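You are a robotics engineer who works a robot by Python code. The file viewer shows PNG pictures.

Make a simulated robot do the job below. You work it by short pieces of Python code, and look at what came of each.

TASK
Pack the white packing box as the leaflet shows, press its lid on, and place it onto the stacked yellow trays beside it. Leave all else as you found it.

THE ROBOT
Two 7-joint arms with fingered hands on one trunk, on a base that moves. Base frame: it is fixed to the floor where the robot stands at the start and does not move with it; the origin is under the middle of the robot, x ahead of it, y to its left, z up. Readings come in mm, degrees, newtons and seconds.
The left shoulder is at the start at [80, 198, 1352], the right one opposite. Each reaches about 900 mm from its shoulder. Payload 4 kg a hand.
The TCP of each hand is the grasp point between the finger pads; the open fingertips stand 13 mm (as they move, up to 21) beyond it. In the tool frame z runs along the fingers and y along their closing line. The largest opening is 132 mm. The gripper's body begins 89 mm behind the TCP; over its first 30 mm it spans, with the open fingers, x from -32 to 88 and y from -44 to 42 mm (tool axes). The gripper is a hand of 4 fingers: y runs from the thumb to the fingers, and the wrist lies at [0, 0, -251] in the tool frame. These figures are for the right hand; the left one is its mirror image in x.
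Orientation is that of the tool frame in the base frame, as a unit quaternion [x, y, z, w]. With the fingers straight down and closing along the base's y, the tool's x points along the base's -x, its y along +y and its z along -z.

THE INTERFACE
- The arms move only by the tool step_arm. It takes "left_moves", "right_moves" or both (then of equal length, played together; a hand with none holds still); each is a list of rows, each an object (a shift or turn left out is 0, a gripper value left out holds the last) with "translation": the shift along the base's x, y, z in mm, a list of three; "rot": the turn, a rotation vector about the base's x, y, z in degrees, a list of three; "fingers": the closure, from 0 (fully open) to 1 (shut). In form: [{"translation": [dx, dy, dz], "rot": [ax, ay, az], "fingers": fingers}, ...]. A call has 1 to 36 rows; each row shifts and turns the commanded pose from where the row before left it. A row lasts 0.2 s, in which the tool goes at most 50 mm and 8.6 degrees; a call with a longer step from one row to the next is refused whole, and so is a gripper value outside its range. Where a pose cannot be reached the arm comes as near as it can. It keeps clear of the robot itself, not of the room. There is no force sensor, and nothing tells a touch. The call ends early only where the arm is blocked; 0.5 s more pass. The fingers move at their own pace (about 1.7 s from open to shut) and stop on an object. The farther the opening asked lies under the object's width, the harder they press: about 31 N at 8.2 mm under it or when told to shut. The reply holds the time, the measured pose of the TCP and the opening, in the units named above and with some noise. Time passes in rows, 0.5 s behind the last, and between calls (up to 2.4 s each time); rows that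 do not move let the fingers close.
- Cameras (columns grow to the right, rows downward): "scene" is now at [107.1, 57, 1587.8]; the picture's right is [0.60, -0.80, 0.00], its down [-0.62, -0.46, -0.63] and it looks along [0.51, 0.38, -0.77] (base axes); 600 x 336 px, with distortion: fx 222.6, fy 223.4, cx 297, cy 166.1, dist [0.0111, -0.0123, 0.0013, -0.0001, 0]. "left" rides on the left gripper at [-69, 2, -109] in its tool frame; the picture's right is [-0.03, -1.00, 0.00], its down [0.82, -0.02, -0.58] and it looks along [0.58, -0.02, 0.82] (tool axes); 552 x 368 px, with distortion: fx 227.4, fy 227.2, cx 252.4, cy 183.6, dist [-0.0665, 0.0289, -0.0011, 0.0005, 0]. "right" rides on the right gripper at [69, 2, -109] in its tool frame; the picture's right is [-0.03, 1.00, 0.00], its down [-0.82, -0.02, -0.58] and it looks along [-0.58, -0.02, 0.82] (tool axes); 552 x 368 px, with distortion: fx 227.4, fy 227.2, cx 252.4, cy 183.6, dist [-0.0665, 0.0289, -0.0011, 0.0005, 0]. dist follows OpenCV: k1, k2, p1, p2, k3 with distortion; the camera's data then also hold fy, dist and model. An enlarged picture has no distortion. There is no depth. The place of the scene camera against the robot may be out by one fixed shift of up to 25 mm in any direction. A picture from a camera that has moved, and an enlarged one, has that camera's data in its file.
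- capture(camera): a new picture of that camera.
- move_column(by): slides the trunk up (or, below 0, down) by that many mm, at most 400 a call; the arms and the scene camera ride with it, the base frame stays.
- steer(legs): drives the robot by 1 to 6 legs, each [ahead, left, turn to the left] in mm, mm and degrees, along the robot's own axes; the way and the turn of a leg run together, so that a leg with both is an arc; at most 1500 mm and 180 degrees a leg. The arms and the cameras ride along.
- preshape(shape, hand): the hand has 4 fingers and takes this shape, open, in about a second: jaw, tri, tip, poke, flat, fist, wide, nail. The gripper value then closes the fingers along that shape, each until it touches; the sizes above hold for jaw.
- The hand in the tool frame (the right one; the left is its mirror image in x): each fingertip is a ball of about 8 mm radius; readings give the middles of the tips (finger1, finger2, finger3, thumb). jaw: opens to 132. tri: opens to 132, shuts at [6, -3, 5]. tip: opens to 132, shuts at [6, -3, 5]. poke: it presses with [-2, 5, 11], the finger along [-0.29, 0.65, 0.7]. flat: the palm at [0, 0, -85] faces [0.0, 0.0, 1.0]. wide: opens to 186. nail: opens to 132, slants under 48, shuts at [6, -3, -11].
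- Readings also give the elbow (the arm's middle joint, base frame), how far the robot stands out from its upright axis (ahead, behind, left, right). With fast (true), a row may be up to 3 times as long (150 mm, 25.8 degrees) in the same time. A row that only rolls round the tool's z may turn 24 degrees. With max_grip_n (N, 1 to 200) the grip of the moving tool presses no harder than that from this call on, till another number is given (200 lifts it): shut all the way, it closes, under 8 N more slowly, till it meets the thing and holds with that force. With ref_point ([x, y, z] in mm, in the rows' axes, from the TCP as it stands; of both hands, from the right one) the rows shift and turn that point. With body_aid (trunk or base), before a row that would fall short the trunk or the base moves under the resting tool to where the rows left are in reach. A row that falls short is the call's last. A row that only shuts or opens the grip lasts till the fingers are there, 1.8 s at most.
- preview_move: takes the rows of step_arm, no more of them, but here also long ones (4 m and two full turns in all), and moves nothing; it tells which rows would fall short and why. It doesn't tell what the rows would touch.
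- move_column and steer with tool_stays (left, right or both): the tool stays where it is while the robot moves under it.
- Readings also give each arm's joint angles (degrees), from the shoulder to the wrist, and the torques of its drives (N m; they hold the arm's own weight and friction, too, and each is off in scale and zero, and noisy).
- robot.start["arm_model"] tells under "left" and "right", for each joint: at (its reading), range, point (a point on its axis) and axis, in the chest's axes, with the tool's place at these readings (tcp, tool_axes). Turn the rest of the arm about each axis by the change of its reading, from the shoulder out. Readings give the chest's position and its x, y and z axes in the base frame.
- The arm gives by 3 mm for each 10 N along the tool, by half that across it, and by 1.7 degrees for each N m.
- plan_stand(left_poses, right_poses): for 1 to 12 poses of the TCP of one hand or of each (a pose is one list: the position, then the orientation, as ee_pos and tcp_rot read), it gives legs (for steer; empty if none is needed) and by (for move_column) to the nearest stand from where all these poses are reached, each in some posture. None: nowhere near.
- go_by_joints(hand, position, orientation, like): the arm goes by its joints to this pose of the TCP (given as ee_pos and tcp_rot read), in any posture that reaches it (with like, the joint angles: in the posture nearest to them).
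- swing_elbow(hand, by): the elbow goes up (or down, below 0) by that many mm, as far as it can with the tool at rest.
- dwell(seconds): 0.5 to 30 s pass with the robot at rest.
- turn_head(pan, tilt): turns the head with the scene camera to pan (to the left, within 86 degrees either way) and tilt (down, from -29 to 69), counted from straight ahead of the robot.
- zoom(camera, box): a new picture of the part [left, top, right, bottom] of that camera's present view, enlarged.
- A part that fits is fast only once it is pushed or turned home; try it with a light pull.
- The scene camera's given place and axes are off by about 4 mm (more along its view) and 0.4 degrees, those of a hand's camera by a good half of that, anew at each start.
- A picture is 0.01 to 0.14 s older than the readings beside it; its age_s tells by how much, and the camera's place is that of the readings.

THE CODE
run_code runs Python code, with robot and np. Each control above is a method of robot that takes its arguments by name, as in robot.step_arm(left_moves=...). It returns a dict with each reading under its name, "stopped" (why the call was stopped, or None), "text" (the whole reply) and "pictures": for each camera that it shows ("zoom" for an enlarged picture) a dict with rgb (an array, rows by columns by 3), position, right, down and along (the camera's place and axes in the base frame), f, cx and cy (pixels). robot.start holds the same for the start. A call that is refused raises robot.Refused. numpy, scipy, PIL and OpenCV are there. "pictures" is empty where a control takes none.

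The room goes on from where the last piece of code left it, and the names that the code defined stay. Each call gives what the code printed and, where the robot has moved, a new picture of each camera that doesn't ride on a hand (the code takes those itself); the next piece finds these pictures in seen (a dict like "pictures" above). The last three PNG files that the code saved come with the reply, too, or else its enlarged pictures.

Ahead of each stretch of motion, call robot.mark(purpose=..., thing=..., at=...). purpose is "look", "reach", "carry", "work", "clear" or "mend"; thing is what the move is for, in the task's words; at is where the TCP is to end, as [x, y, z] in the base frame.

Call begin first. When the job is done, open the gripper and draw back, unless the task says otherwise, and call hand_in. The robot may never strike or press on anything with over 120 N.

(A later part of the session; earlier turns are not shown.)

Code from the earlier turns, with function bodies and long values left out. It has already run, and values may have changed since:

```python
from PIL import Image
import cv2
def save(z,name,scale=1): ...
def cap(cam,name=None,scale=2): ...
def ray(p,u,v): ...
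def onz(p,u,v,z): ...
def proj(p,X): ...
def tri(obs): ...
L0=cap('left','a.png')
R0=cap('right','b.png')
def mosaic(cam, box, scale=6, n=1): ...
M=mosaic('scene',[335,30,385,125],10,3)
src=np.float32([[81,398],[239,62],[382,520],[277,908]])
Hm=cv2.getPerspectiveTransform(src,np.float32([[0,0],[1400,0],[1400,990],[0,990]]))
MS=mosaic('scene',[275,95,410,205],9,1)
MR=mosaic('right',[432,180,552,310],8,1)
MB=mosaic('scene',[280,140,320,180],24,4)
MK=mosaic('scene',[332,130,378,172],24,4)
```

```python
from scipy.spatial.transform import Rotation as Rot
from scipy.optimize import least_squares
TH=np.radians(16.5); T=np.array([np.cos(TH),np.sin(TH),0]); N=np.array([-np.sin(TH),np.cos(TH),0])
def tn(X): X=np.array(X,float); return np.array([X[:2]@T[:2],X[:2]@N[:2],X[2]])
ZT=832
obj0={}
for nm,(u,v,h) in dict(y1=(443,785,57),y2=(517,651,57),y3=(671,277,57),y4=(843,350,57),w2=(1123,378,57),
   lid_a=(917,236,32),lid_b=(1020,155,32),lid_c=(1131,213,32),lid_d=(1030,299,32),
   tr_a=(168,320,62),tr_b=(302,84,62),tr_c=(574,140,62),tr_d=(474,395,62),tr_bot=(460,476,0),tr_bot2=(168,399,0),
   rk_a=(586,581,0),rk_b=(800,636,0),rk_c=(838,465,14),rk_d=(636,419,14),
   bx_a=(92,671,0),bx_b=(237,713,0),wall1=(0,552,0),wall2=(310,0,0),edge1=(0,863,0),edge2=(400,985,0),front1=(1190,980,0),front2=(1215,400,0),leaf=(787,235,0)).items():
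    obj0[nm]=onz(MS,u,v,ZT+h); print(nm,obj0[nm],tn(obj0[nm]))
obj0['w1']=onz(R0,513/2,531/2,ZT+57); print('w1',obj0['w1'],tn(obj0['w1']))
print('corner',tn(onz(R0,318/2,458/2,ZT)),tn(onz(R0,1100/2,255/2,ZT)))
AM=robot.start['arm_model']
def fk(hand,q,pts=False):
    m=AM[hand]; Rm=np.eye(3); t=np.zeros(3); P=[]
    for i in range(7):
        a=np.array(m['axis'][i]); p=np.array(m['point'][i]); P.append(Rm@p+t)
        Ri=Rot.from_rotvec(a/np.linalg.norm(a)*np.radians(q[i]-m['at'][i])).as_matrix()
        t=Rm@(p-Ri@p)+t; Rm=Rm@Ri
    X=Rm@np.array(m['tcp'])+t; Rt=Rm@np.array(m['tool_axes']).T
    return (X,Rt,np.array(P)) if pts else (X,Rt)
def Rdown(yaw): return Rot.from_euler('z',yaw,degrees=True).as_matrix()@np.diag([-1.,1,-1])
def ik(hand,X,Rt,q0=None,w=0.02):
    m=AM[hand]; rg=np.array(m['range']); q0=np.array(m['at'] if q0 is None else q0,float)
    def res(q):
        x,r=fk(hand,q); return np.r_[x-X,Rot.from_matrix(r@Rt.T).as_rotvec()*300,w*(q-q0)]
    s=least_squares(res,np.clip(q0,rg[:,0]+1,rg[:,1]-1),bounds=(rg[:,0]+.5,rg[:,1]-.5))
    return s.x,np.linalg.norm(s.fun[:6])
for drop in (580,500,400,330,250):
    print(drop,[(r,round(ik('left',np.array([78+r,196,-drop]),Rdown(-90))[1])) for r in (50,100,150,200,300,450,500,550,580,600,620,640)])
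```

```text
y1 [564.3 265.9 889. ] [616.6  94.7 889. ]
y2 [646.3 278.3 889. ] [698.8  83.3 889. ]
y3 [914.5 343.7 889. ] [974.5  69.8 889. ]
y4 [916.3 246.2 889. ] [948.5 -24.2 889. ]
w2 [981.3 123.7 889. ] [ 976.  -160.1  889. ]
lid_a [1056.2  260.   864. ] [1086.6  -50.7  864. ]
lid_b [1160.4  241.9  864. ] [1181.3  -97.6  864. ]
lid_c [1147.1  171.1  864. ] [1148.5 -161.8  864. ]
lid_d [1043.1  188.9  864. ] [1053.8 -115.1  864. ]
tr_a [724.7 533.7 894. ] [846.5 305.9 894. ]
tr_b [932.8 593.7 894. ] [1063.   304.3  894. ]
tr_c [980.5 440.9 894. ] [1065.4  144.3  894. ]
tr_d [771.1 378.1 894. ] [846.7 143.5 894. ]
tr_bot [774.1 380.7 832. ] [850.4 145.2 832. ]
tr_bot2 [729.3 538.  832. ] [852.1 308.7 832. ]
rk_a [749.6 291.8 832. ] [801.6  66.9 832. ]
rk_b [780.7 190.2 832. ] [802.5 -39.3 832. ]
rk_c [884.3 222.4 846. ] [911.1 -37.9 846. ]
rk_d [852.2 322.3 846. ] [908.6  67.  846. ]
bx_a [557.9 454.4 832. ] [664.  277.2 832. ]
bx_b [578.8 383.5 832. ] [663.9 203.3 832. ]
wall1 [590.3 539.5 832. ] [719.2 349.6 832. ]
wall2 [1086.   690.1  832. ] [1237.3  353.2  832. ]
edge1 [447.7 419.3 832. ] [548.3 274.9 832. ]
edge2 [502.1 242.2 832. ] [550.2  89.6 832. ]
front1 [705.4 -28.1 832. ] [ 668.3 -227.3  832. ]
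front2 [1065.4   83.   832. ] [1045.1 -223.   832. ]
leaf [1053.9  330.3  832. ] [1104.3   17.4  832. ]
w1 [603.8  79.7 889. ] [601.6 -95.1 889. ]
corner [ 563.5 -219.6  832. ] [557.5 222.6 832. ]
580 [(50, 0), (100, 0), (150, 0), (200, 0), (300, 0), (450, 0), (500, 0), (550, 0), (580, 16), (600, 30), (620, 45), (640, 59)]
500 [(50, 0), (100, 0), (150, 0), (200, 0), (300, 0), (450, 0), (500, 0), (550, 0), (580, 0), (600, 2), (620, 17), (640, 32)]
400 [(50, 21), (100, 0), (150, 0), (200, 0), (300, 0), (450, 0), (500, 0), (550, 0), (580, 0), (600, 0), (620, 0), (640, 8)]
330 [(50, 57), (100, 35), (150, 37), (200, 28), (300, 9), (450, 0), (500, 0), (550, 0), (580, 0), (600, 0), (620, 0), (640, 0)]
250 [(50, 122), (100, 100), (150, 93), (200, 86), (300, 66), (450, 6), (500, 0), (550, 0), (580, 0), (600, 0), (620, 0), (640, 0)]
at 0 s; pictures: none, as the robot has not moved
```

```python
def rr(r,keys=None):
    print('stopped',r.get('stopped'),'clock',r.get('clock'))
    for k in keys or ['right_ee_pos','right_tcp_rot','right_grip_width','right_joint angles','robot x, y, heading','chest position']:
        if k in r: print(' ',k,r[k])
# base outline
for z in (30,):
    print([onz(L0,u/2,v/2,z) for u,v in [(700,137),(630,134),(590,150),(565,195),(555,300)]])
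for z in (200,250,300):
    print(z,[onz(L0,u/2,v/2,z)[:2] for u,v in [(720,153),(650,150),(600,175),(580,220),(567,335),(580,362),(605,372),(790,156),(825,180),(828,220),(615,310)]])
def mkrows(P,Rs,F=None):
    rows=[]
    for i in range(1,len(P)):
        d=dict(translation=[float(x) for x in P[i]-P[i-1]],rot=[float(x) for x in np.degrees(Rot.from_matrix(Rs[i]@Rs[i-1].T).as_rotvec())])
        if F is not None and F[i] is not None: d['fingers']=float(F[i])
        rows.append(d)
    return rows
def Rz(a): return Rot.from_euler('z',a,degrees=True).as_matrix()
def Ry(a): return Rot.from_euler('y',a,degrees=True).as_matrix()
n=26; s=np.linspace(0,1,n+1)
def ease(s): return s*s*(3-2*s)
RL=[Rz(-28*k)@Ry(-18*ease(k))@Rdown(-180*k) for k in s]
W0=np.array([285.2,359.5,933.2+251]); W1=np.array([172,188,900+251*np.cos(np.radians(18))])
e=1-(1-s)**2
PL=[W0+(W1-W0)*k+251*R_[:,2] for k,R_ in zip(e,RL)]
PR=[np.array([451.5,79.1,932.2])+(np.array([311,-110,940])-np.array([451.5,79.1,932.2]))*ease(k) for k in s]
RR=[Rdown(-30*ease(k)) for k in s]
lrows,rrows=mkrows(PL,RL),mkrows(PR,RR)
print(max(np.linalg.norm(r['rot']) for r in lrows),PL[-1])
print(robot.preview_move(left_moves=lrows,right_moves=rrows)['text'])
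q=None
for i in range(0,n+1,2):
    q,err=ik('left',PL[i]-np.array([2.7,1.9,1351.4]),RL[i],q); P=fk('left',q,True)[2]+np.array([2.7,1.9,1351.4])
    print(i,q,round(err,1),'n:',[round(tn(x)[1]) for x in (P[2],P[3],P[5],PL[i])])
```

```text
[array([223.1, -37.7,  30. ]), array([222.8, 106.9,  30. ]), array([189.7, 184.3,  30. ]), array([ 97.4, 227. ,  30. ]), array([-156. ,  226.4,   30. ])]
200 [array([221.2, -11.8]), array([221. , 111.2]), array([176.8, 191.7]), array([ 95.9, 217.7]), array([-153.6,  216.1]), array([-223.6,  179.3]), array([-249.9,  118.4]), array([ 221.7, -137. ]), array([ 184.8, -216.4]), array([ 114. , -253.2]), array([-89.9, 121.9])]
250 [array([229. ,  10.6]), array([228.8, 126.3]), array([187.2, 201.9]), array([111.1, 226.4]), array([-123.5,  224.9]), array([-189.4,  190.3]), array([-214.1,  133. ]), array([ 229.5, -107.2]), array([ 194.8, -181.9]), array([ 128.2, -216.5]), array([-63.6, 136.3])]
300 [array([236.9,  32.9]), array([236.6, 141.3]), array([197.7, 212.2]), array([126.4, 235.1]), array([-93.4, 233.7]), array([-155.1,  201.3]), array([-178.3,  147.6]), array([237.3, -77.4]), array([ 204.8, -147.4]), array([ 142.4, -179.8]), array([-37.3, 150.7])]
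8.057404600089422 [240.5 151.6 900. ]
left hand would fall short: row 1, 2, 3, 4, 13, 15, 16, 17, 18, 19, 20, 21, 22, 23, 24, 25, 26 (row 1: the arm would meet the robot's body; short by 16.0 mm and 8.0 degrees; another posture of the arm reaches the last pose; with body_aid the robot looks for a place from which the rows are in reach)
left fingertips at the last pose, as now bent (base frame): [[191.0, 94.0, 890.0], [221.0, 78.0, 901.0], [290.0, 209.0, 901.0], [260.0, 225.0, 890.0]]
right fingertips at the last pose, as now bent (base frame): [[332.0, -38.0, 936.0], [363.0, -56.0, 936.0], [289.0, -184.0, 936.0], [258.0, -166.0, 936.0]]
0 [ 38.3 -40.4  57.  101.2 106.2 163.5 157.9] 0.0 n: [127, 157, 264, 264]
2 [ 35.9 -45.3  54.2 107.6 111.6 157.8 149.5] 0.0 n: [127, 148, 244, 244]
4 [ 33.2 -49.1  50.7 113.4 117.6 151.6 141.9] 0.0 n: [131, 142, 226, 224]
6 [ 30.  -52.2  47.  118.4 123.8 145.  134.8] 0.0 n: [136, 141, 210, 206]
8 [ 26.4 -54.9  43.5 122.7 129.8 138.2 127.8] 0.0 n: [144, 144, 195, 187]
10 [ 22.2 -57.2  40.4 126.  135.4 131.5 120.8] 0.0 n: [153, 152, 182, 170]
12 [ 17.7 -59.2  37.7 128.6 140.3 125.  113.4] 0.0 n: [164, 164, 170, 153]
14 [ 12.9 -60.8  35.5 130.6 144.4 118.9 105.7] 0.0 n: [176, 179, 160, 137]
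16 [  8.  -62.1  33.9 131.9 147.8 113.5  97.4] 0.0 n: [189, 196, 151, 122]
18 [  3.4 -63.2  32.7 132.8 150.4 108.8  88.2] 0.0 n: [201, 213, 144, 108]
20 [ -0.7 -64.1  32.1 133.2 152.5 105.   78. ] 0.0 n: [212, 229, 139, 97]
22 [ -3.8 -64.8  32.  133.3 154.  102.1  66.3] 0.0 n: [220, 241, 135, 88]
24 [ -5.7 -65.5  32.2 133.2 155.2 100.3  53. ] 0.0 n: [225, 248, 132, 81]
26 [ -6.4 -65.5  32.  133.3 155.8 100.   37.8] 0.0 n: [227, 251, 132, 77]
at 0 s; pictures: scene
```

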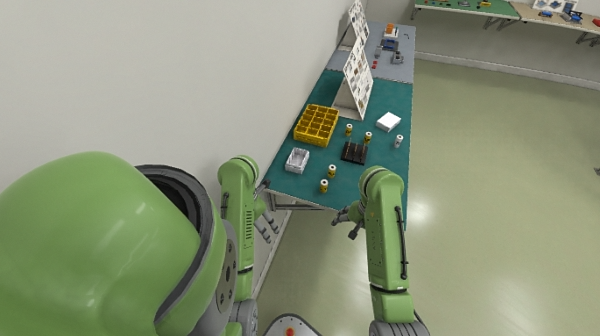

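```python
def left_path(rad,az,pitch,z,yaw=-28,n=26):
    s=np.linspace(0,1,n+1)
    RL=[Rz(yaw*k)@Ry(-pitch*ease(k))@Rdown(-180*k) for k in s]
    sh=np.array([80.5,198.]); d=np.array([285.2,359.5])-sh; r0=np.linalg.norm(d); a0=np.degrees(np.arctan2(d[1],d[0]))
    PL=[]
    for k,R_ in zip(s,RL):
        a=np.radians(a0+(az-a0)*(1-(1-k)**2)); r=r0+(rad-r0)*ease(k)
        wz=1184.2+(z+251*np.cos(np.radians(pitch))-1184.2)*ease(k)
        PL.append(np.r_[sh+r*np.array([np.cos(a),np.sin(a)]),wz]+251*R_[:,2])
    return PL,RL
for rad,az,pitch,z in [(95,-6,18,900),(95,-6,18,850),(130,-6,18,900),(130,-6,10,900),(160,-6,10,900),(130,-6,10,870),(160,0,0,900),(130,5,0,890)]:
    PL,RL=left_path(rad,az,pitch,z)
    print(rad,az,pitch,z,PL[-1],robot.preview_move(left_moves=mkrows(PL,RL))['text'].split('\n')[0][:230])
```

```text
95 -6 18 900 [243.5 151.7 900. ] every row is in reach
95 -6 18 850 [243.5 151.7 850. ] every row is in reach
130 -6 18 900 [278.3 148.  900. ] every row is in reach
130 -6 10 900 [248.3 163.9 900. ] every row is in reach
160 -6 10 900 [278.1 160.8 900. ] every row is in reach
130 -6 10 870 [248.3 163.9 870. ] every row is in reach
160 0 0 900 [240.5 198.  900. ] left hand would fall short: row 9, 10, 11, 12, 13, 14, 15, 16, 17, 18, 19, 20, 21, 22 (row 9: the arm would meet the robot's body; short by 10.0 mm and 8.0 degrees; another posture of the arm reaches the last pose; with body_aid t
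130 5 0 890 [210.  209.3 890. ] left hand would fall short: row 11, 12, 13, 14, 20, 21, 22, 23, 24, 25, 26 (row 11: the arm would meet the robot's body; short by 10.0 mm and 8.0 degrees; another posture of the arm reaches the last pose; with body_aid the robot l
at 0 s; pictures: scene
```

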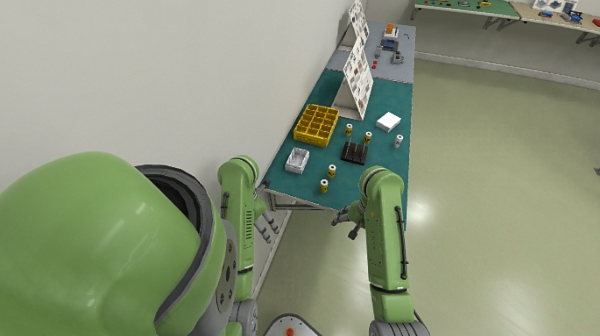

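```python
def rel(t,n,z,yaw,st):
    tr,nr,h,dz=st; d=Rz(-h)@np.array([t-tr,n-nr,0]); return np.array([d[0]+1,d[1]+2.8,z-dz]),Rdown(yaw-h)
keys=[('rack',855,45,950,0),('rackg',855,45,870,0),('box',715,240,940,0),('boxg',715,240,870,0),('rack2',855,-15,940,0),('box90',700,240,940,90),('box90g',700,240,870,90),
('w1',602,-95,950,90),('w1g',602,-95,880,90),('boxr',690,225,960,90),('w2',976,-160,950,0),('w2g',976,-160,880,0),('y1',617,95,950,90),('y1g',617,95,880,90),('y3',975,70,950,0),('lid',1117,-106,900,-27),('lidg',1117,-106,850,-27),('box',715,240,940,0),('tray',955,225,950,0),('trayg',955,225,910,0)]
for st in [(375,-20,30,30),(360,-10,30,30)]:
    P=[np.array([451.5,79.1,932.2])];Rs=[Rdown(0)]
    for k in keys:
        a,b=rel(*k[1:],st);P.append(a);Rs.append(b)
    PL,RL=left_path(95,-6,18,900,n=len(keys))
    print(st,robot.preview_move(right_moves=mkrows(P,Rs),left_moves=mkrows(PL,RL))['text'].split('\nleft fing')[0])
```

```text
Traceback (most recent call last):
  File "code12", line 11, in <module>
    print(st,robot.preview_move(right_moves=mkrows(P,Rs),left_moves=mkrows(PL,RL))['text'].split('\nleft fing')[0])
             ~~~~~~~~~~~~~~~~~~^^^^^^^^^^^^^^^^^^^^^^^^^^^^^^^^^^^^^^^^^^^^^^^^^^^
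Refused: row 18 goes too far
at 0 s; pictures: scene
```

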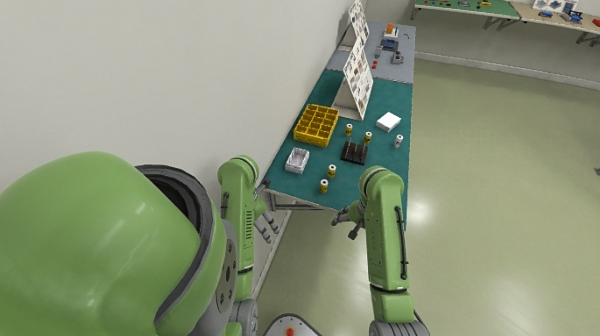

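```python
def prev(keys,st):
    P=[np.array([451.5,79.1,932.2])];Rs=[Rdown(0)]
    for k in keys:
        a,b=rel(*k[1:],st);P.append(a);Rs.append(b)
    PL,RL=left_path(95,-6,18,900,n=len(keys))
    print(st,[k[0] for k in keys],robot.preview_move(right_moves=mkrows(P,Rs),left_moves=mkrows(PL,RL))['text'].split('\nleft fing')[0])
for st in [(375,-20,30,30),(360,-10,30,30)]:
    prev(keys[:10],st); prev([keys[0]]+keys[10:],st)
```

```text
(375, -20, 30, 30) ['rack', 'rackg', 'box', 'boxg', 'rack2', 'box90', 'box90g', 'w1', 'w1g', 'boxr'] every row is in reach
(375, -20, 30, 30) ['rack', 'w2', 'w2g', 'y1', 'y1g', 'y3', 'lid', 'lidg', 'box', 'tray', 'trayg'] every row is in reach
(360, -10, 30, 30) ['rack', 'rackg', 'box', 'boxg', 'rack2', 'box90', 'box90g', 'w1', 'w1g', 'boxr'] every row is in reach
(360, -10, 30, 30) ['rack', 'w2', 'w2g', 'y1', 'y1g', 'y3', 'lid', 'lidg', 'box', 'tray', 'trayg'] right hand would fall short: row 8 (row 8: the arm is stretched; short by 9.0 mm and 0.0 degrees; another posture of the arm reaches the last pose; with body_aid the robot looks for a place from which the rows are in reach)
at 0 s; pictures: scene
```

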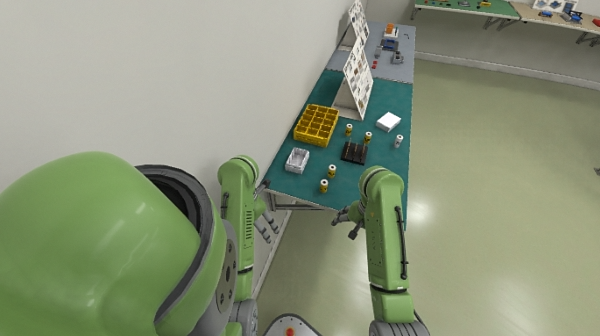

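```python
PL,RL=left_path(95,-6,18,905)
s=np.linspace(0,1,27)
PR=[np.array([451.5,79.1,932.2])+(np.array([311,-110,958])-np.array([451.5,79.1,932.2]))*ease(k) for k in s]
RR=[Rdown(-30*ease(k)) for k in s]
lrows,rrows=mkrows(PL,RL),mkrows(PR,RR)
for r_,k in zip(rrows,s[1:]): r_['fingers']=float(0.45*ease(k))
t=robot.preview_move(left_moves=lrows,right_moves=rrows)['text']; print(t)
def W(t,n,z): return t*T+n*N+np.array([0,0,z])
if t.startswith('every row'):
    robot.mark(purpose='reach',thing='long divider in the rack',at=[float(x) for x in W(705,40,958)])
    r=robot.step_arm(left_moves=lrows,right_moves=rrows); print(r['text'])
    cap('left','a.png');cap('right','b.png')
```

```text
every row is in reach
left fingertips at the last pose, as now bent (base frame): [[193.0, 94.0, 895.0], [224.0, 78.0, 906.0], [293.0, 209.0, 906.0], [263.0, 225.0, 895.0]]
right fingertips at the last pose, as now bent (base frame): [[332.0, -38.0, 955.0], [363.0, -56.0, 955.0], [289.0, -184.0, 954.0], [258.0, -166.0, 954.0]]
clock: 6.0
left_ee_pos: [242.7, 152.4, 905.7]
left_tcp_rot: [0.958, -0.239, 0.152, 0.037]
left_grip_width: 132.1
left_shape: jaw
left_fingertips: [[-17.7, 74.4, 5.4], [17.6, 73.7, 4.6], [17.9, -73.9, 5.5], [-17.7, -74.1, 5.5]]
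left_joint angles: [-6.0, -51.8, 12.6, 145.1, 151.8, 108.3, 34.2]
left_joint torques: [0.09, -2.86, 3.81, 5.92, 0.11, -0.04, 0.17]
left_elbow: [-127.0, 218.2, 1095.4]
right_ee_pos: [311.5, -110.7, 960.3]
right_tcp_rot: [0.258, 0.966, 0.001, 0.002]
right_grip_width: 73.0
right_shape: jaw
right_fingertips: [[17.3, 44.6, 5.2], [-18.1, 44.5, 4.9], [-17.4, -45.1, 6.2], [18.4, -45.2, 5.2]]
right_joint angles: [-20.5, -57.4, 78.6, 93.0, 117.2, 151.2, 77.8]
right_joint torques: [-1.64, 1.87, 11.45, 6.32, 0.0, 0.04, -0.02]
right_elbow: [35.9, -212.5, 1120.1]
left joints allow a turn about the tool's z of: [200.0, -140.0]
right joints allow a turn about the tool's z of: [100.0, -250.0]
trunk travel left (down, up): [-762.0, 78.0]
robot x, y, heading: [1.0, 2.8, -0.0]
stands out: [371.0, 275.0, 275.0, 318.0]
chest position: [-1.1, 0.1, 1352.3]
chest axes: [[1.0, 0.0, 0.0002], [0.0, 1.0, -0.0001], [-0.0002, 0.0001, 1.0]]
head pan, tilt: [36.5, 50.6]
at 6 s; pictures: scene, a.png, b.png
```

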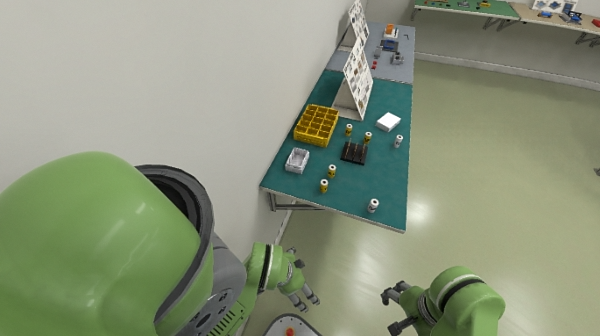

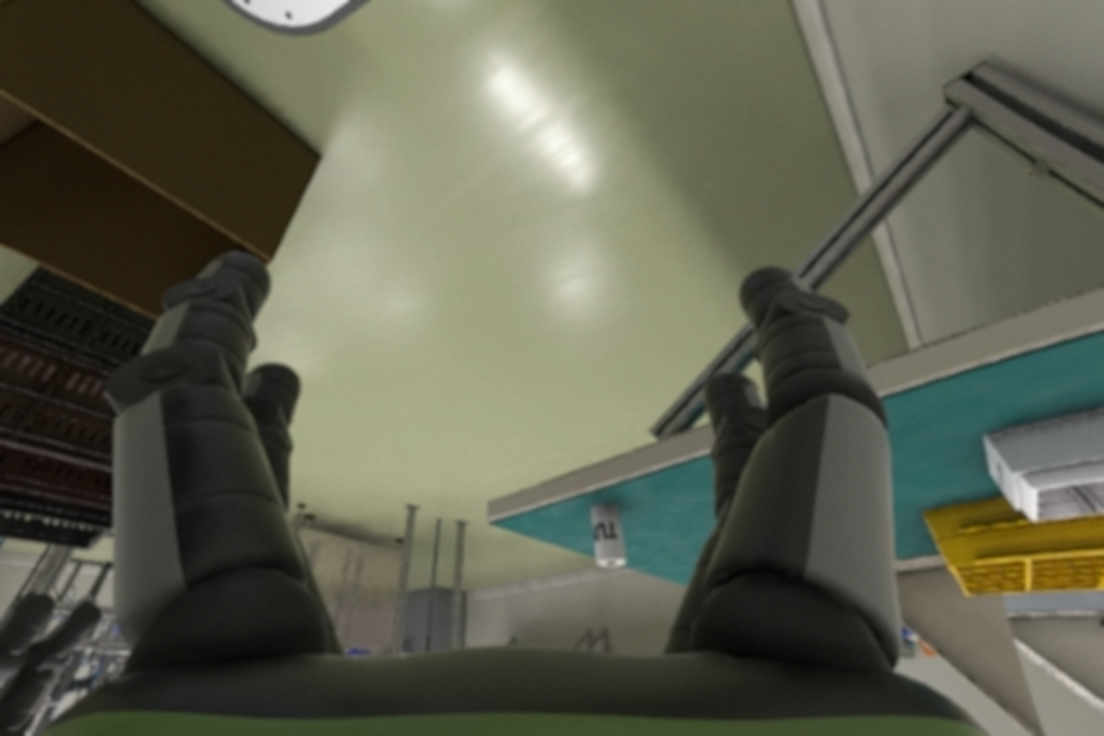

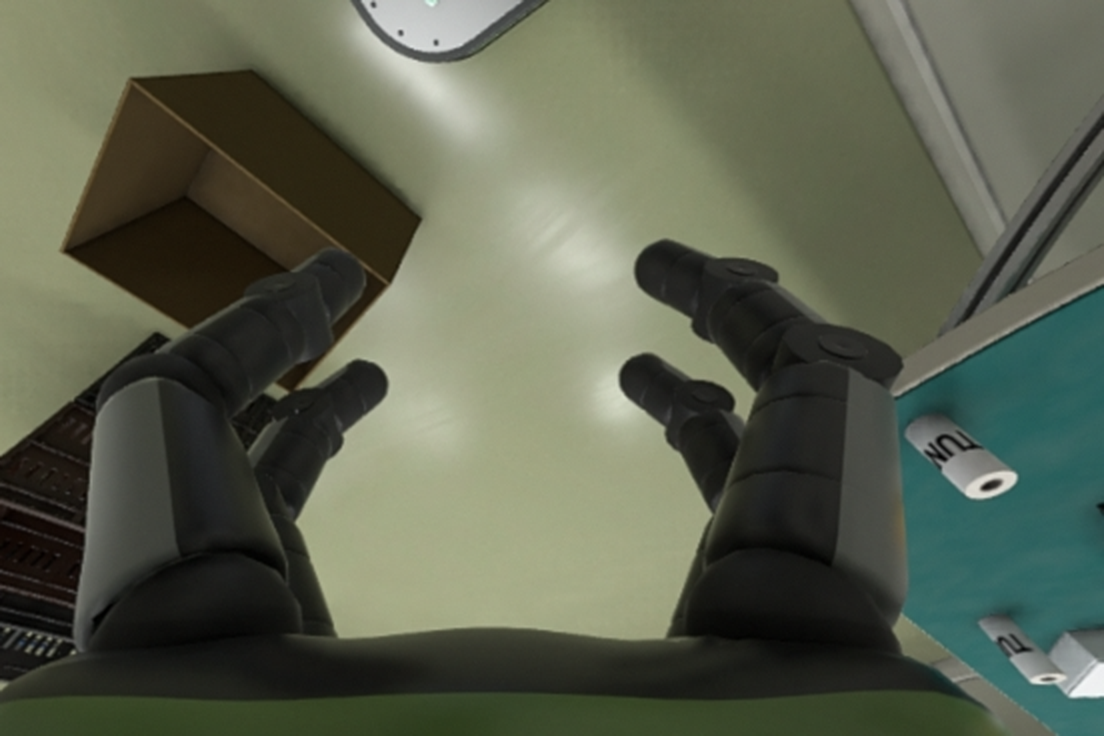

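```python
S1=mosaic('scene',[255,95,415,240],7,1); save(S1,'a.png')
R1=mosaic('right',[440,190,552,368],6,1); save(R1,'b.png')
L1=mosaic('left',[230,170,552,310],4,1); save(L1,'c.png')
R1f=cap('right');L1f=cap('left')
```

```text
at 6 s; pictures: a.png, b.png, c.png
```

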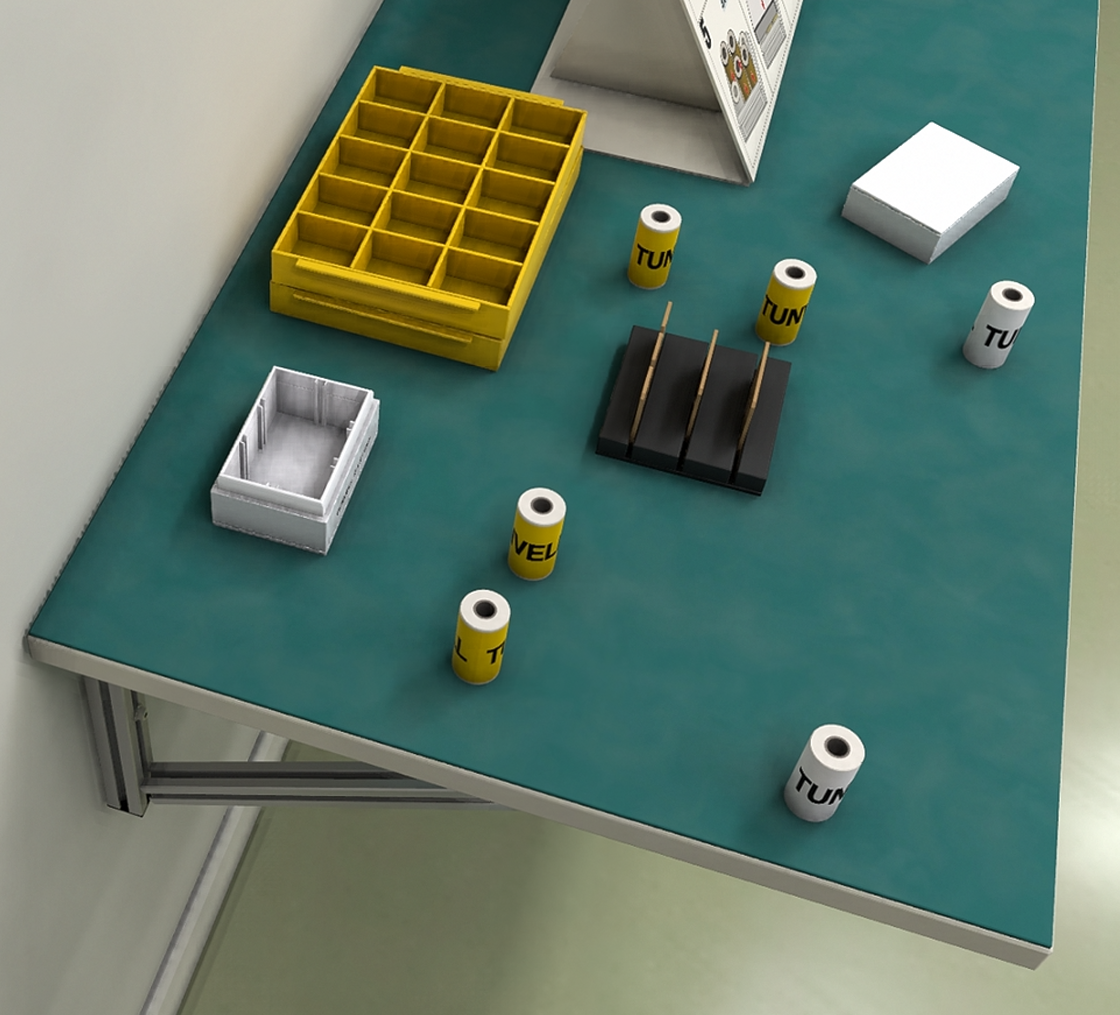

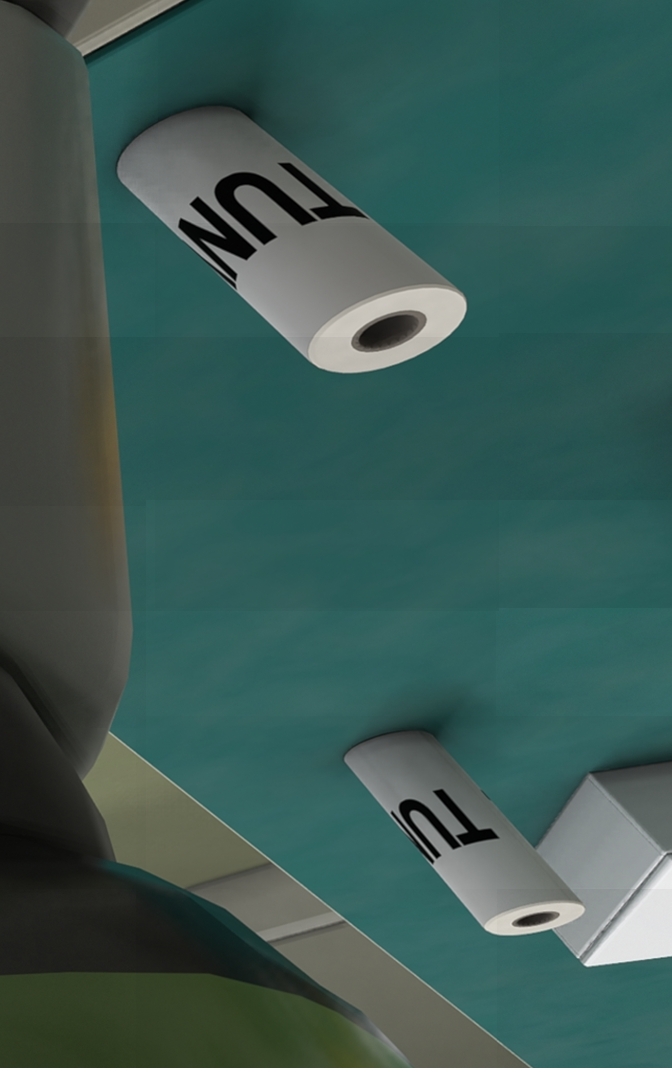

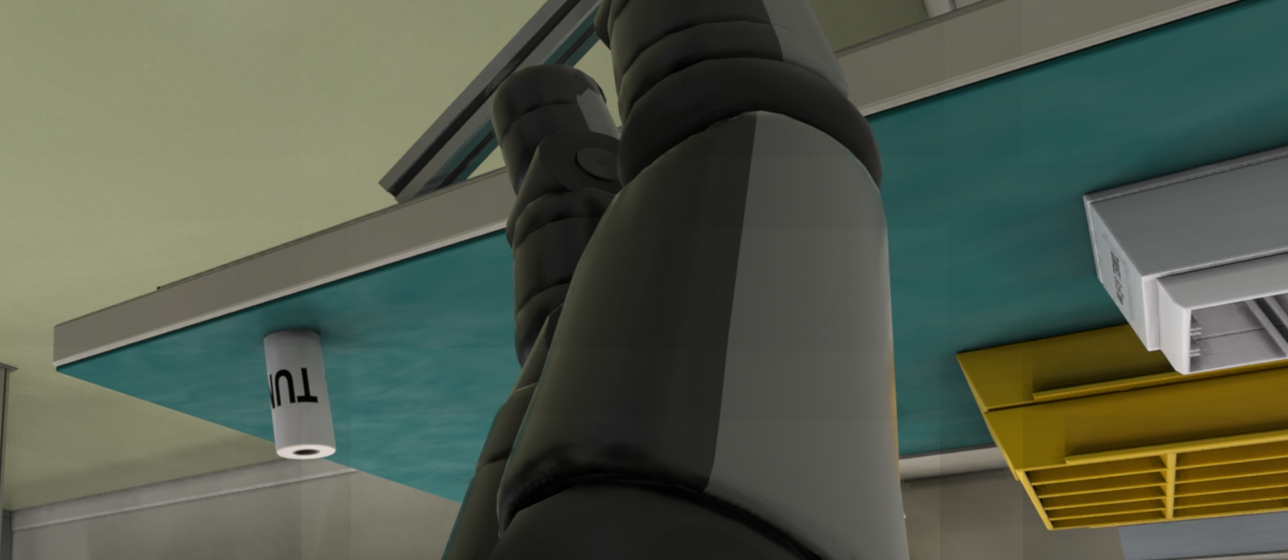

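```python
print('w1 hands',*tri([(R0,513/2,531/2),(R1,388,329),(L1,306,451)]))
print('corner',*tri([(R0,318/2,458/2),(L1,55,367)]))
print('boxbot',*tri([(MR,519,276),(L1,1084,196)]))
O=[[(R0,513/2,531/2),(R1,388,329),(L1,306,451),(S1,838,747)],
   [(R0,318/2,458/2),(L1,55,367),(S1,1052,948)],
   [(MR,519,276),(L1,1084,196),(S1,327,555)],
   [(R1,536,918),(S1,1012,295)],
   [(L1,957,353),(S1,497,371)],
   [(MR,886,827),(S1,271,309)],
   [(MR,620,863),(L1,1186,373),(S1,369,392)]]
def resid(x):
    out=[]
    for ob in O:
        ob2=[(dict(p,position=p['position']+x) if p is S1 else p,u,v) for p,u,v in ob]
        X,_=tri(ob2)
        for p,u,v in ob2:
            o,d=ray(p,u,v); out+=list((X-o)-d*(d@(X-o)))
    return np.r_[out,x*0.05]
s_=least_squares(resid,np.zeros(3)); print('scene shift',s_.x,np.abs(s_.fun).max())
for ob in O:
    X,e=tri([(dict(p,position=p['position']+s_.x) if p is S1 else p,u,v) for p,u,v in ob]); print(X,tn(X),e)
S1c=dict(S1,position=S1['position']+s_.x)
print('wall corner',tn(onz(S1c,28,634,835)),tn(onz(S1c,382,0,835)),'skirt',tn(onz(S1c,180,1010,0)))
```

```text
w1 hands [622.3  80.5 876.4] [0.9, 0.6, 1.1]
corner [617.1 -57.8 818.6] [1.1, 1.1]
boxbot [595.3 395.7 823.4] [0.4, 0.4]
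scene shift [ 5.6  6.  11.4] 1.084611256813389
[621.9  80.6 876.5] [619.2 -99.4 876.5] [1.0, 0.5, 1.1, 0.3]
[616.9 -57.9 818.7] [ 575.1 -230.7  818.7] [1.0, 1.2, 0.3]
[596.9 396.7 822.9] [685.  210.8 822.9] [1.1, 0.3, 0.8]
[1015.7  131.8  877.2] [1011.3 -162.1  877.2] [0.0, 0.0]
[798.2 396.5 822. ] [877.9 153.5 822. ] [0.4, 0.4]
[747.7 553.6 830.1] [874.1 318.5 830.1] [0.1, 0.1]
[693.7 432.7 867.1] [788.  217.9 867.1] [0.4, 0.2, 0.5]
wall corner [560.9 354.8 835. ] [1259.8  361.2  835. ] skirt [664.9 351.8   0. ]
at 6 s; pictures: none, as the robot has not moved
```

```python
SH=s_.x.copy(); ZT=821
obj={}
for nm,(u,v,h) in dict(y1=(484,609,57),y2=(541,505,57),y3=(660,216,57),y4=(794,271,57),w2=(1012,295,57),w1=(838,747,57),
   lid_a=(852,184,32),lid_b=(932,122,32),lid_c=(1019,166,32),lid_d=(941,234,32),
   tr_a=(272,248,62),tr_b=(375,67,62),tr_c=(587,110,62),tr_d=(508,308,62),
   long_n=(646,386,42),long_f=(670,302,42),s1n=(702,389,42),s1f=(717,330,42),s2n=(755,402,42),s2f=(767,342,42),
   bx_a=(211,524,0),bx_b=(327,555,0)).items():
    obj[nm]=onz(S1c,u,v,ZT+h); print(nm,obj[nm],tn(obj[nm]))
def prev(keys,st):
    P=[np.array([311.,-110,958])];Rs=[Rdown(-30)]
    for k in keys:
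        a,b=rel(*k[1:],st);P.append(a);Rs.append(b)
    print(st,[k[0] for k in keys],robot.preview_move(right_moves=mkrows(P,Rs))['text'].split('\nright fing')[0])
keys=[('rack',880,50,930,0),('rackg',880,50,860,0),('box',736,248,920,0),('boxg',736,248,860,0),('rack2',880,-15,920,0),('box90',720,248,920,90),('box90g',720,248,860,90),
('w1',619,-99,935,90),('w1g',619,-99,870,90),('boxr',705,232,945,90),('w2',1011,-162,940,0),('w2g',1011,-162,870,0),('y1',635,100,940,90),('y1g',635,100,870,90),('y3',1005,75,940,0),('lid',1150,-107,900,-27),('lidg',1150,-107,838,-27),('box',736,248,930,0),('tray',985,235,940,0),('trayg',985,235,900,0)]
for st in [(405,-15,30,0),(415,-15,30,0)]:
    prev(keys[:10],st); prev([keys[0]]+keys[10:],st)
```

```text
y1 [584.9 279.1 878. ] [640.1 101.5 878. ]
y2 [669.7 292.2 878. ] [725.1  90.  878. ]
y3 [945.9 359.8 878. ] [1009.2   76.3  878. ]
y4 [949.5 259.4 878. ] [984.1 -20.9 878. ]
w2 [1014.7  131.7  878. ] [1010.3 -162.   878. ]
w1 [620.7  80.8 878. ] [618.1 -98.8 878. ]
lid_a [1092.1  272.6  853. ] [1124.5  -48.7  853. ]
lid_b [1198.7  253.6  853. ] [1221.3  -97.3  853. ]
lid_c [1186.5  180.4  853. ] [1188.9 -164.   853. ]
lid_d [1077.8  198.1  853. ] [1089.7 -116.2  853. ]
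tr_a [752.1 555.5 883. ] [878.9 319.  883. ]
tr_b [965.  616.9 883. ] [1100.5  317.4  883. ]
tr_c [1015.1  458.8  883. ] [1103.7  151.6  883. ]
tr_d [797.8 394.5 883. ] [877.  151.7 883. ]
long_n [808.1 293.5 863. ] [858.1  51.9 863. ]
long_f [887.8 318.1 863. ] [941.6  52.9 863. ]
s1n [827.3 263.  863. ] [867.9  17.2 863. ]
s1f [882.4 280.  863. ] [925.5  17.8 863. ]
s2n [837.3 230.2 863. ] [868.2 -17.1 863. ]
s2f [891.9 248.  863. ] [925.6 -15.5 863. ]
bx_a [575.1 471.5 821. ] [685.3 288.8 821. ]
bx_b [599.  397.6 821. ] [687.2 211.1 821. ]
(405, -15, 30, 0) ['rack', 'rackg', 'box', 'boxg', 'rack2', 'box90', 'box90g', 'w1', 'w1g', 'boxr'] every row is in reach
(405, -15, 30, 0) ['rack', 'w2', 'w2g', 'y1', 'y1g', 'y3', 'lid', 'lidg', 'box', 'tray', 'trayg'] right hand would fall short: row 4 (row 4: the arm would meet the robot's body; short by 284.0 mm and 55.0 degrees; another posture of the arm reaches the last pose; with body_aid the robot looks for a place from which the rows are in reach)
(415, -15, 30, 0) ['rack', 'rackg', 'box', 'boxg', 'rack2', 'box90', 'box90g', 'w1', 'w1g', 'boxr'] right hand would fall short: row 8 (row 8: joint 2, 4 at its end (1 is at the shoulder); short by 7.0 mm and 0.0 degrees; another posture of the arm reaches the last pose; with body_aid the robot looks for a place from which the rows are in reach)
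(415, -15, 30, 0) ['rack', 'w2', 'w2g', 'y1', 'y1g', 'y3', 'lid', 'lidg', 'box', 'tray', 'trayg'] right hand would fall short: row 4 (row 4: the arm would meet the robot's body; short by 295.0 mm and 57.0 degrees; another posture of the arm reaches the last pose; with body_aid the robot looks for a place from which the rows are in reach)
at 6 s; pictures: scene
```

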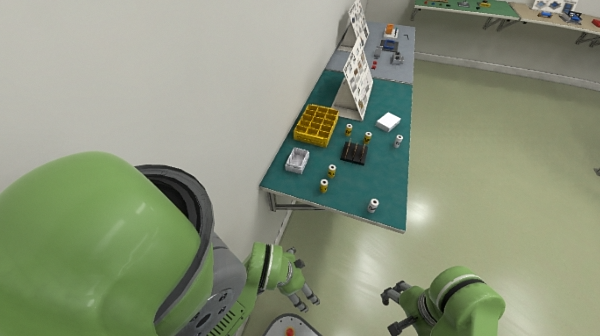

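```python
kA=[('rack',880,50,930,0),('box',736,248,930,0),('y1',640,101,940,90),('y1g',640,101,870,90),('box',736,248,940,90),('y1',640,101,940,45),('y1g',640,101,870,45),('box',736,248,940,0),('y1',640,101,940,0),('y1g',640,101,870,0)]
kB=[('rack',880,50,930,0),('box',736,248,930,90),('w1',619,-99,935,90),('w1g',619,-99,870,90),('boxr',705,232,945,90),('lid',1156,-107,900,-27),('lidg',1156,-107,838,-27),('box',736,248,930,0),('tray',990,235,940,0),('trayg',990,235,900,0)]
for st in [(405,-15,30,0),(395,-15,30,0),(400,-30,30,0),(385,-15,30,0),(405,-15,25,0)]:
    prev(kA,st); prev(kB,st)
```

```text
(405, -15, 30, 0) ['rack', 'box', 'y1', 'y1g', 'box', 'y1', 'y1g', 'box', 'y1', 'y1g'] every row is in reach
(405, -15, 30, 0) ['rack', 'box', 'w1', 'w1g', 'boxr', 'lid', 'lidg', 'box', 'tray', 'trayg'] every row is in reach
(395, -15, 30, 0) ['rack', 'box', 'y1', 'y1g', 'box', 'y1', 'y1g', 'box', 'y1', 'y1g'] every row is in reach
(395, -15, 30, 0) ['rack', 'box', 'w1', 'w1g', 'boxr', 'lid', 'lidg', 'box', 'tray', 'trayg'] every row is in reach
(400, -30, 30, 0) ['rack', 'box', 'y1', 'y1g', 'box', 'y1', 'y1g', 'box', 'y1', 'y1g'] every row is in reach
(400, -30, 30, 0) ['rack', 'box', 'w1', 'w1g', 'boxr', 'lid', 'lidg', 'box', 'tray', 'trayg'] every row is in reach
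(385, -15, 30, 0) ['rack', 'box', 'y1', 'y1g', 'box', 'y1', 'y1g', 'box', 'y1', 'y1g'] every row is in reach
(385, -15, 30, 0) ['rack', 'box', 'w1', 'w1g', 'boxr', 'lid', 'lidg', 'box', 'tray', 'trayg'] right hand would fall short: row 7 (row 7: the arm is stretched; short by 22.0 mm and 0.0 degrees; another posture of the arm reaches the last pose; with body_aid the robot looks for a place from which the rows are in reach)
(405, -15, 25, 0) ['rack', 'box', 'y1', 'y1g', 'box', 'y1', 'y1g', 'box', 'y1', 'y1g'] every row is in reach
(405, -15, 25, 0) ['rack', 'box', 'w1', 'w1g', 'boxr', 'lid', 'lidg', 'box', 'tray', 'trayg'] right hand would fall short: row 7 (row 7: the arm is stretched; short by 10.0 mm and 0.0 degrees; another posture of the arm reaches the last pose; with body_aid the robot looks for a place from which the rows are in reach)
at 6 s; pictures: scene
```

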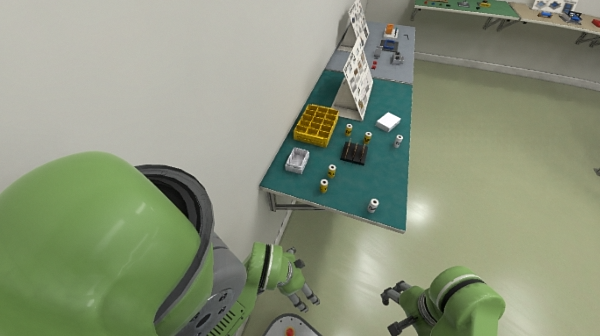

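```python
robot.mark(purpose='reach',thing='long divider in the rack',at=[float(x) for x in W(725,42,958)])
r=robot.steer(legs=[[404,-69,46.5]]); print(r['text'])
x,y,h=r['robot x, y, heading']; print(tn([x,y,0]),tn(r['right_ee_pos']),tn(r['left_ee_pos']))
r=robot.turn_head(pan=-14,tilt=62); rr(r)
cap('left','a.png');cap('right','b.png')
```

```text
clock: 9.2
left_ee_pos: [446.5, 374.5, 904.5]
left_tcp_rot: [0.975, 0.159, 0.153, -0.027]
left_grip_width: 132.1
left_shape: jaw
left_fingertips: [[-17.7, 74.4, 5.4], [17.6, 73.7, 4.6], [17.9, -73.9, 5.5], [-17.7, -74.1, 5.5]]
left_joint angles: [-6.1, -51.7, 12.6, 145.1, 151.7, 108.3, 34.4]
left_joint torques: [0.27, -3.07, 4.06, 6.2, 0.15, 0.07, 0.14]
left_elbow: [142.1, 151.4, 1093.4]
right_ee_pos: [684.4, 243.9, 959.0]
right_tcp_rot: [-0.142, 0.99, 0.001, 0.001]
right_grip_width: 73.0
right_shape: jaw
right_fingertips: [[17.3, 44.6, 5.2], [-18.1, 44.5, 4.9], [-17.4, -45.1, 6.2], [18.4, -45.2, 5.2]]
right_joint angles: [-20.5, -57.4, 78.6, 93.0, 117.2, 151.2, 77.7]
right_joint torques: [-1.52, 1.77, 11.09, 6.66, 0.05, 0.1, -0.02]
right_elbow: [569.4, -28.1, 1117.8]
trunk travel left (down, up): [-762.0, 78.0]
robot x, y, heading: [386.2, 94.4, 46.3]
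stands out: [372.0, 275.0, 275.0, 318.0]
chest position: [389.9, 94.9, 1351.8]
chest axes: [[0.6893, 0.7244, -0.0009], [-0.7244, 0.6893, -0.0001], [0.0006, 0.0007, 1.0]]
head pan, tilt: [36.5, 50.6]
[397.1 -19.2   0. ] [725.5  39.5 959. ] [534.5 232.3 904.5]
stopped None clock 10.8
  right_ee_pos [684.7, 243.3, 959.7]
  right_tcp_rot [-0.142, 0.99, 0.002, 0.002]
  right_grip_width 73.0
  right_joint angles [-20.5, -57.4, 78.6, 93.0, 117.2, 151.2, 77.8]
  robot x, y, heading [386.1, 94.3, 46.3]
  chest position [389.5, 94.2, 1351.7]
at 11 s; pictures: scene, a.png, b.png
```

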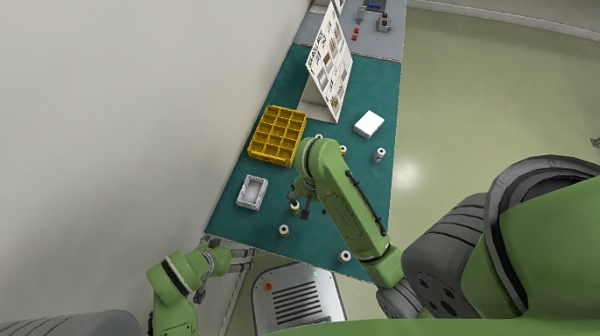

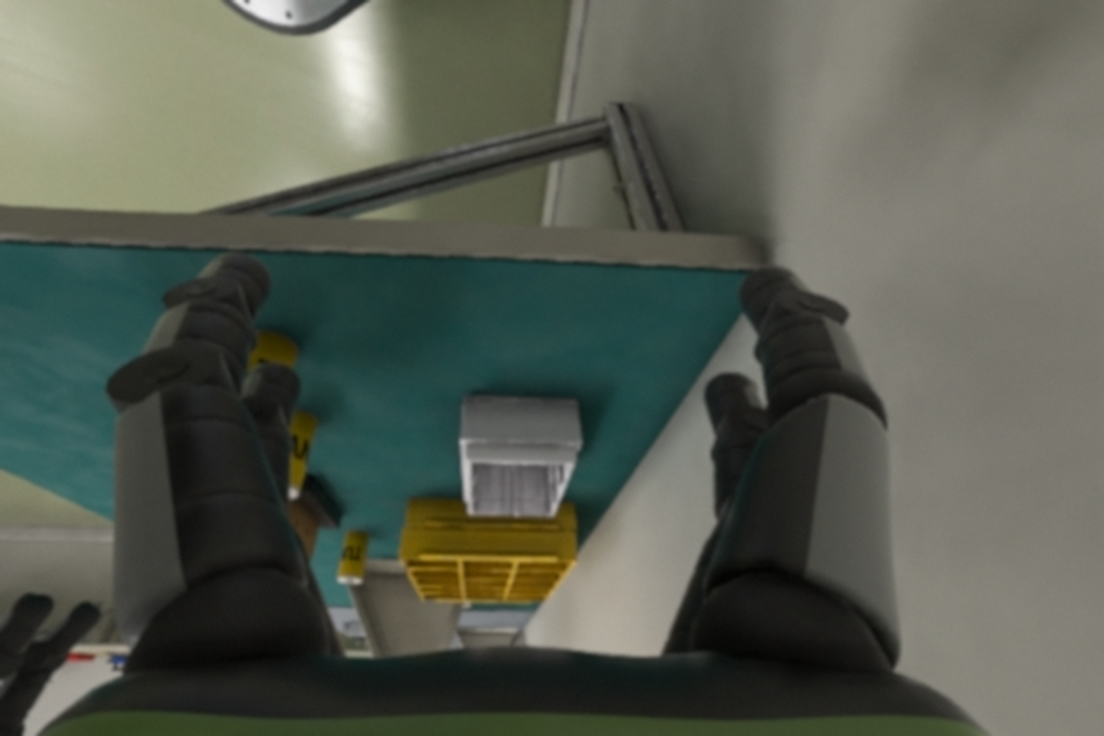

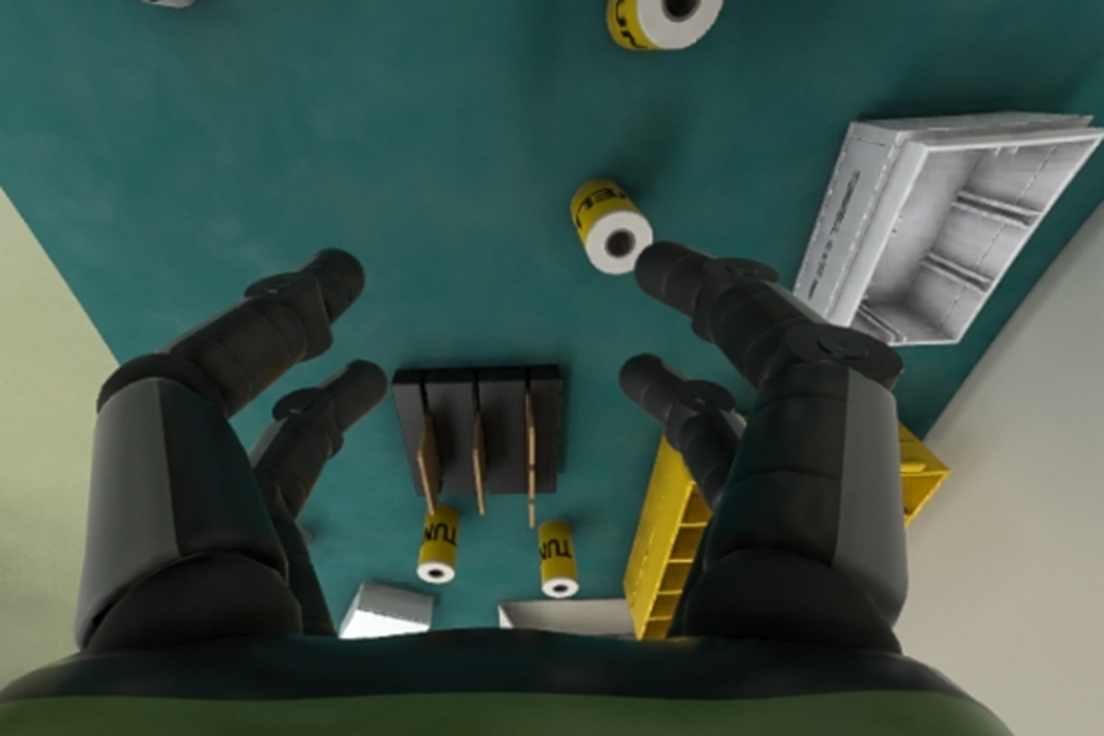

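```python
ps=np.array([robot.capture(camera='right')['pictures']['right']['position'] for i in range(8)]); print(ps)
S2b=mosaic('scene',[230,168,275,216],20,3); save(S2b,'a.png')
R2b=mosaic('right',[385,35,552,185],6,1); save(R2b,'b.png')
L2b=mosaic('left',[220,190,300,265],12,3); save(L2b,'c.png')
S2l=mosaic('scene',[300,0,360,128],8,3)
S2=mosaic('scene',[200,95,410,290],6,1)
R2=mosaic('right',[180,0,340,320],6,1)
```

```text
[[ 616.8  225.3 1067.8]
 [ 616.8  225.3 1067.8]
 [ 616.8  225.3 1067.8]
 [ 616.8  225.3 1067.8]
 [ 616.8  225.3 1067.8]
 [ 616.8  225.3 1067.8]
 [ 616.8  225.3 1067.8]
 [ 616.8  225.3 1067.8]]
at 11 s; pictures: a.png, b.png, c.png
```

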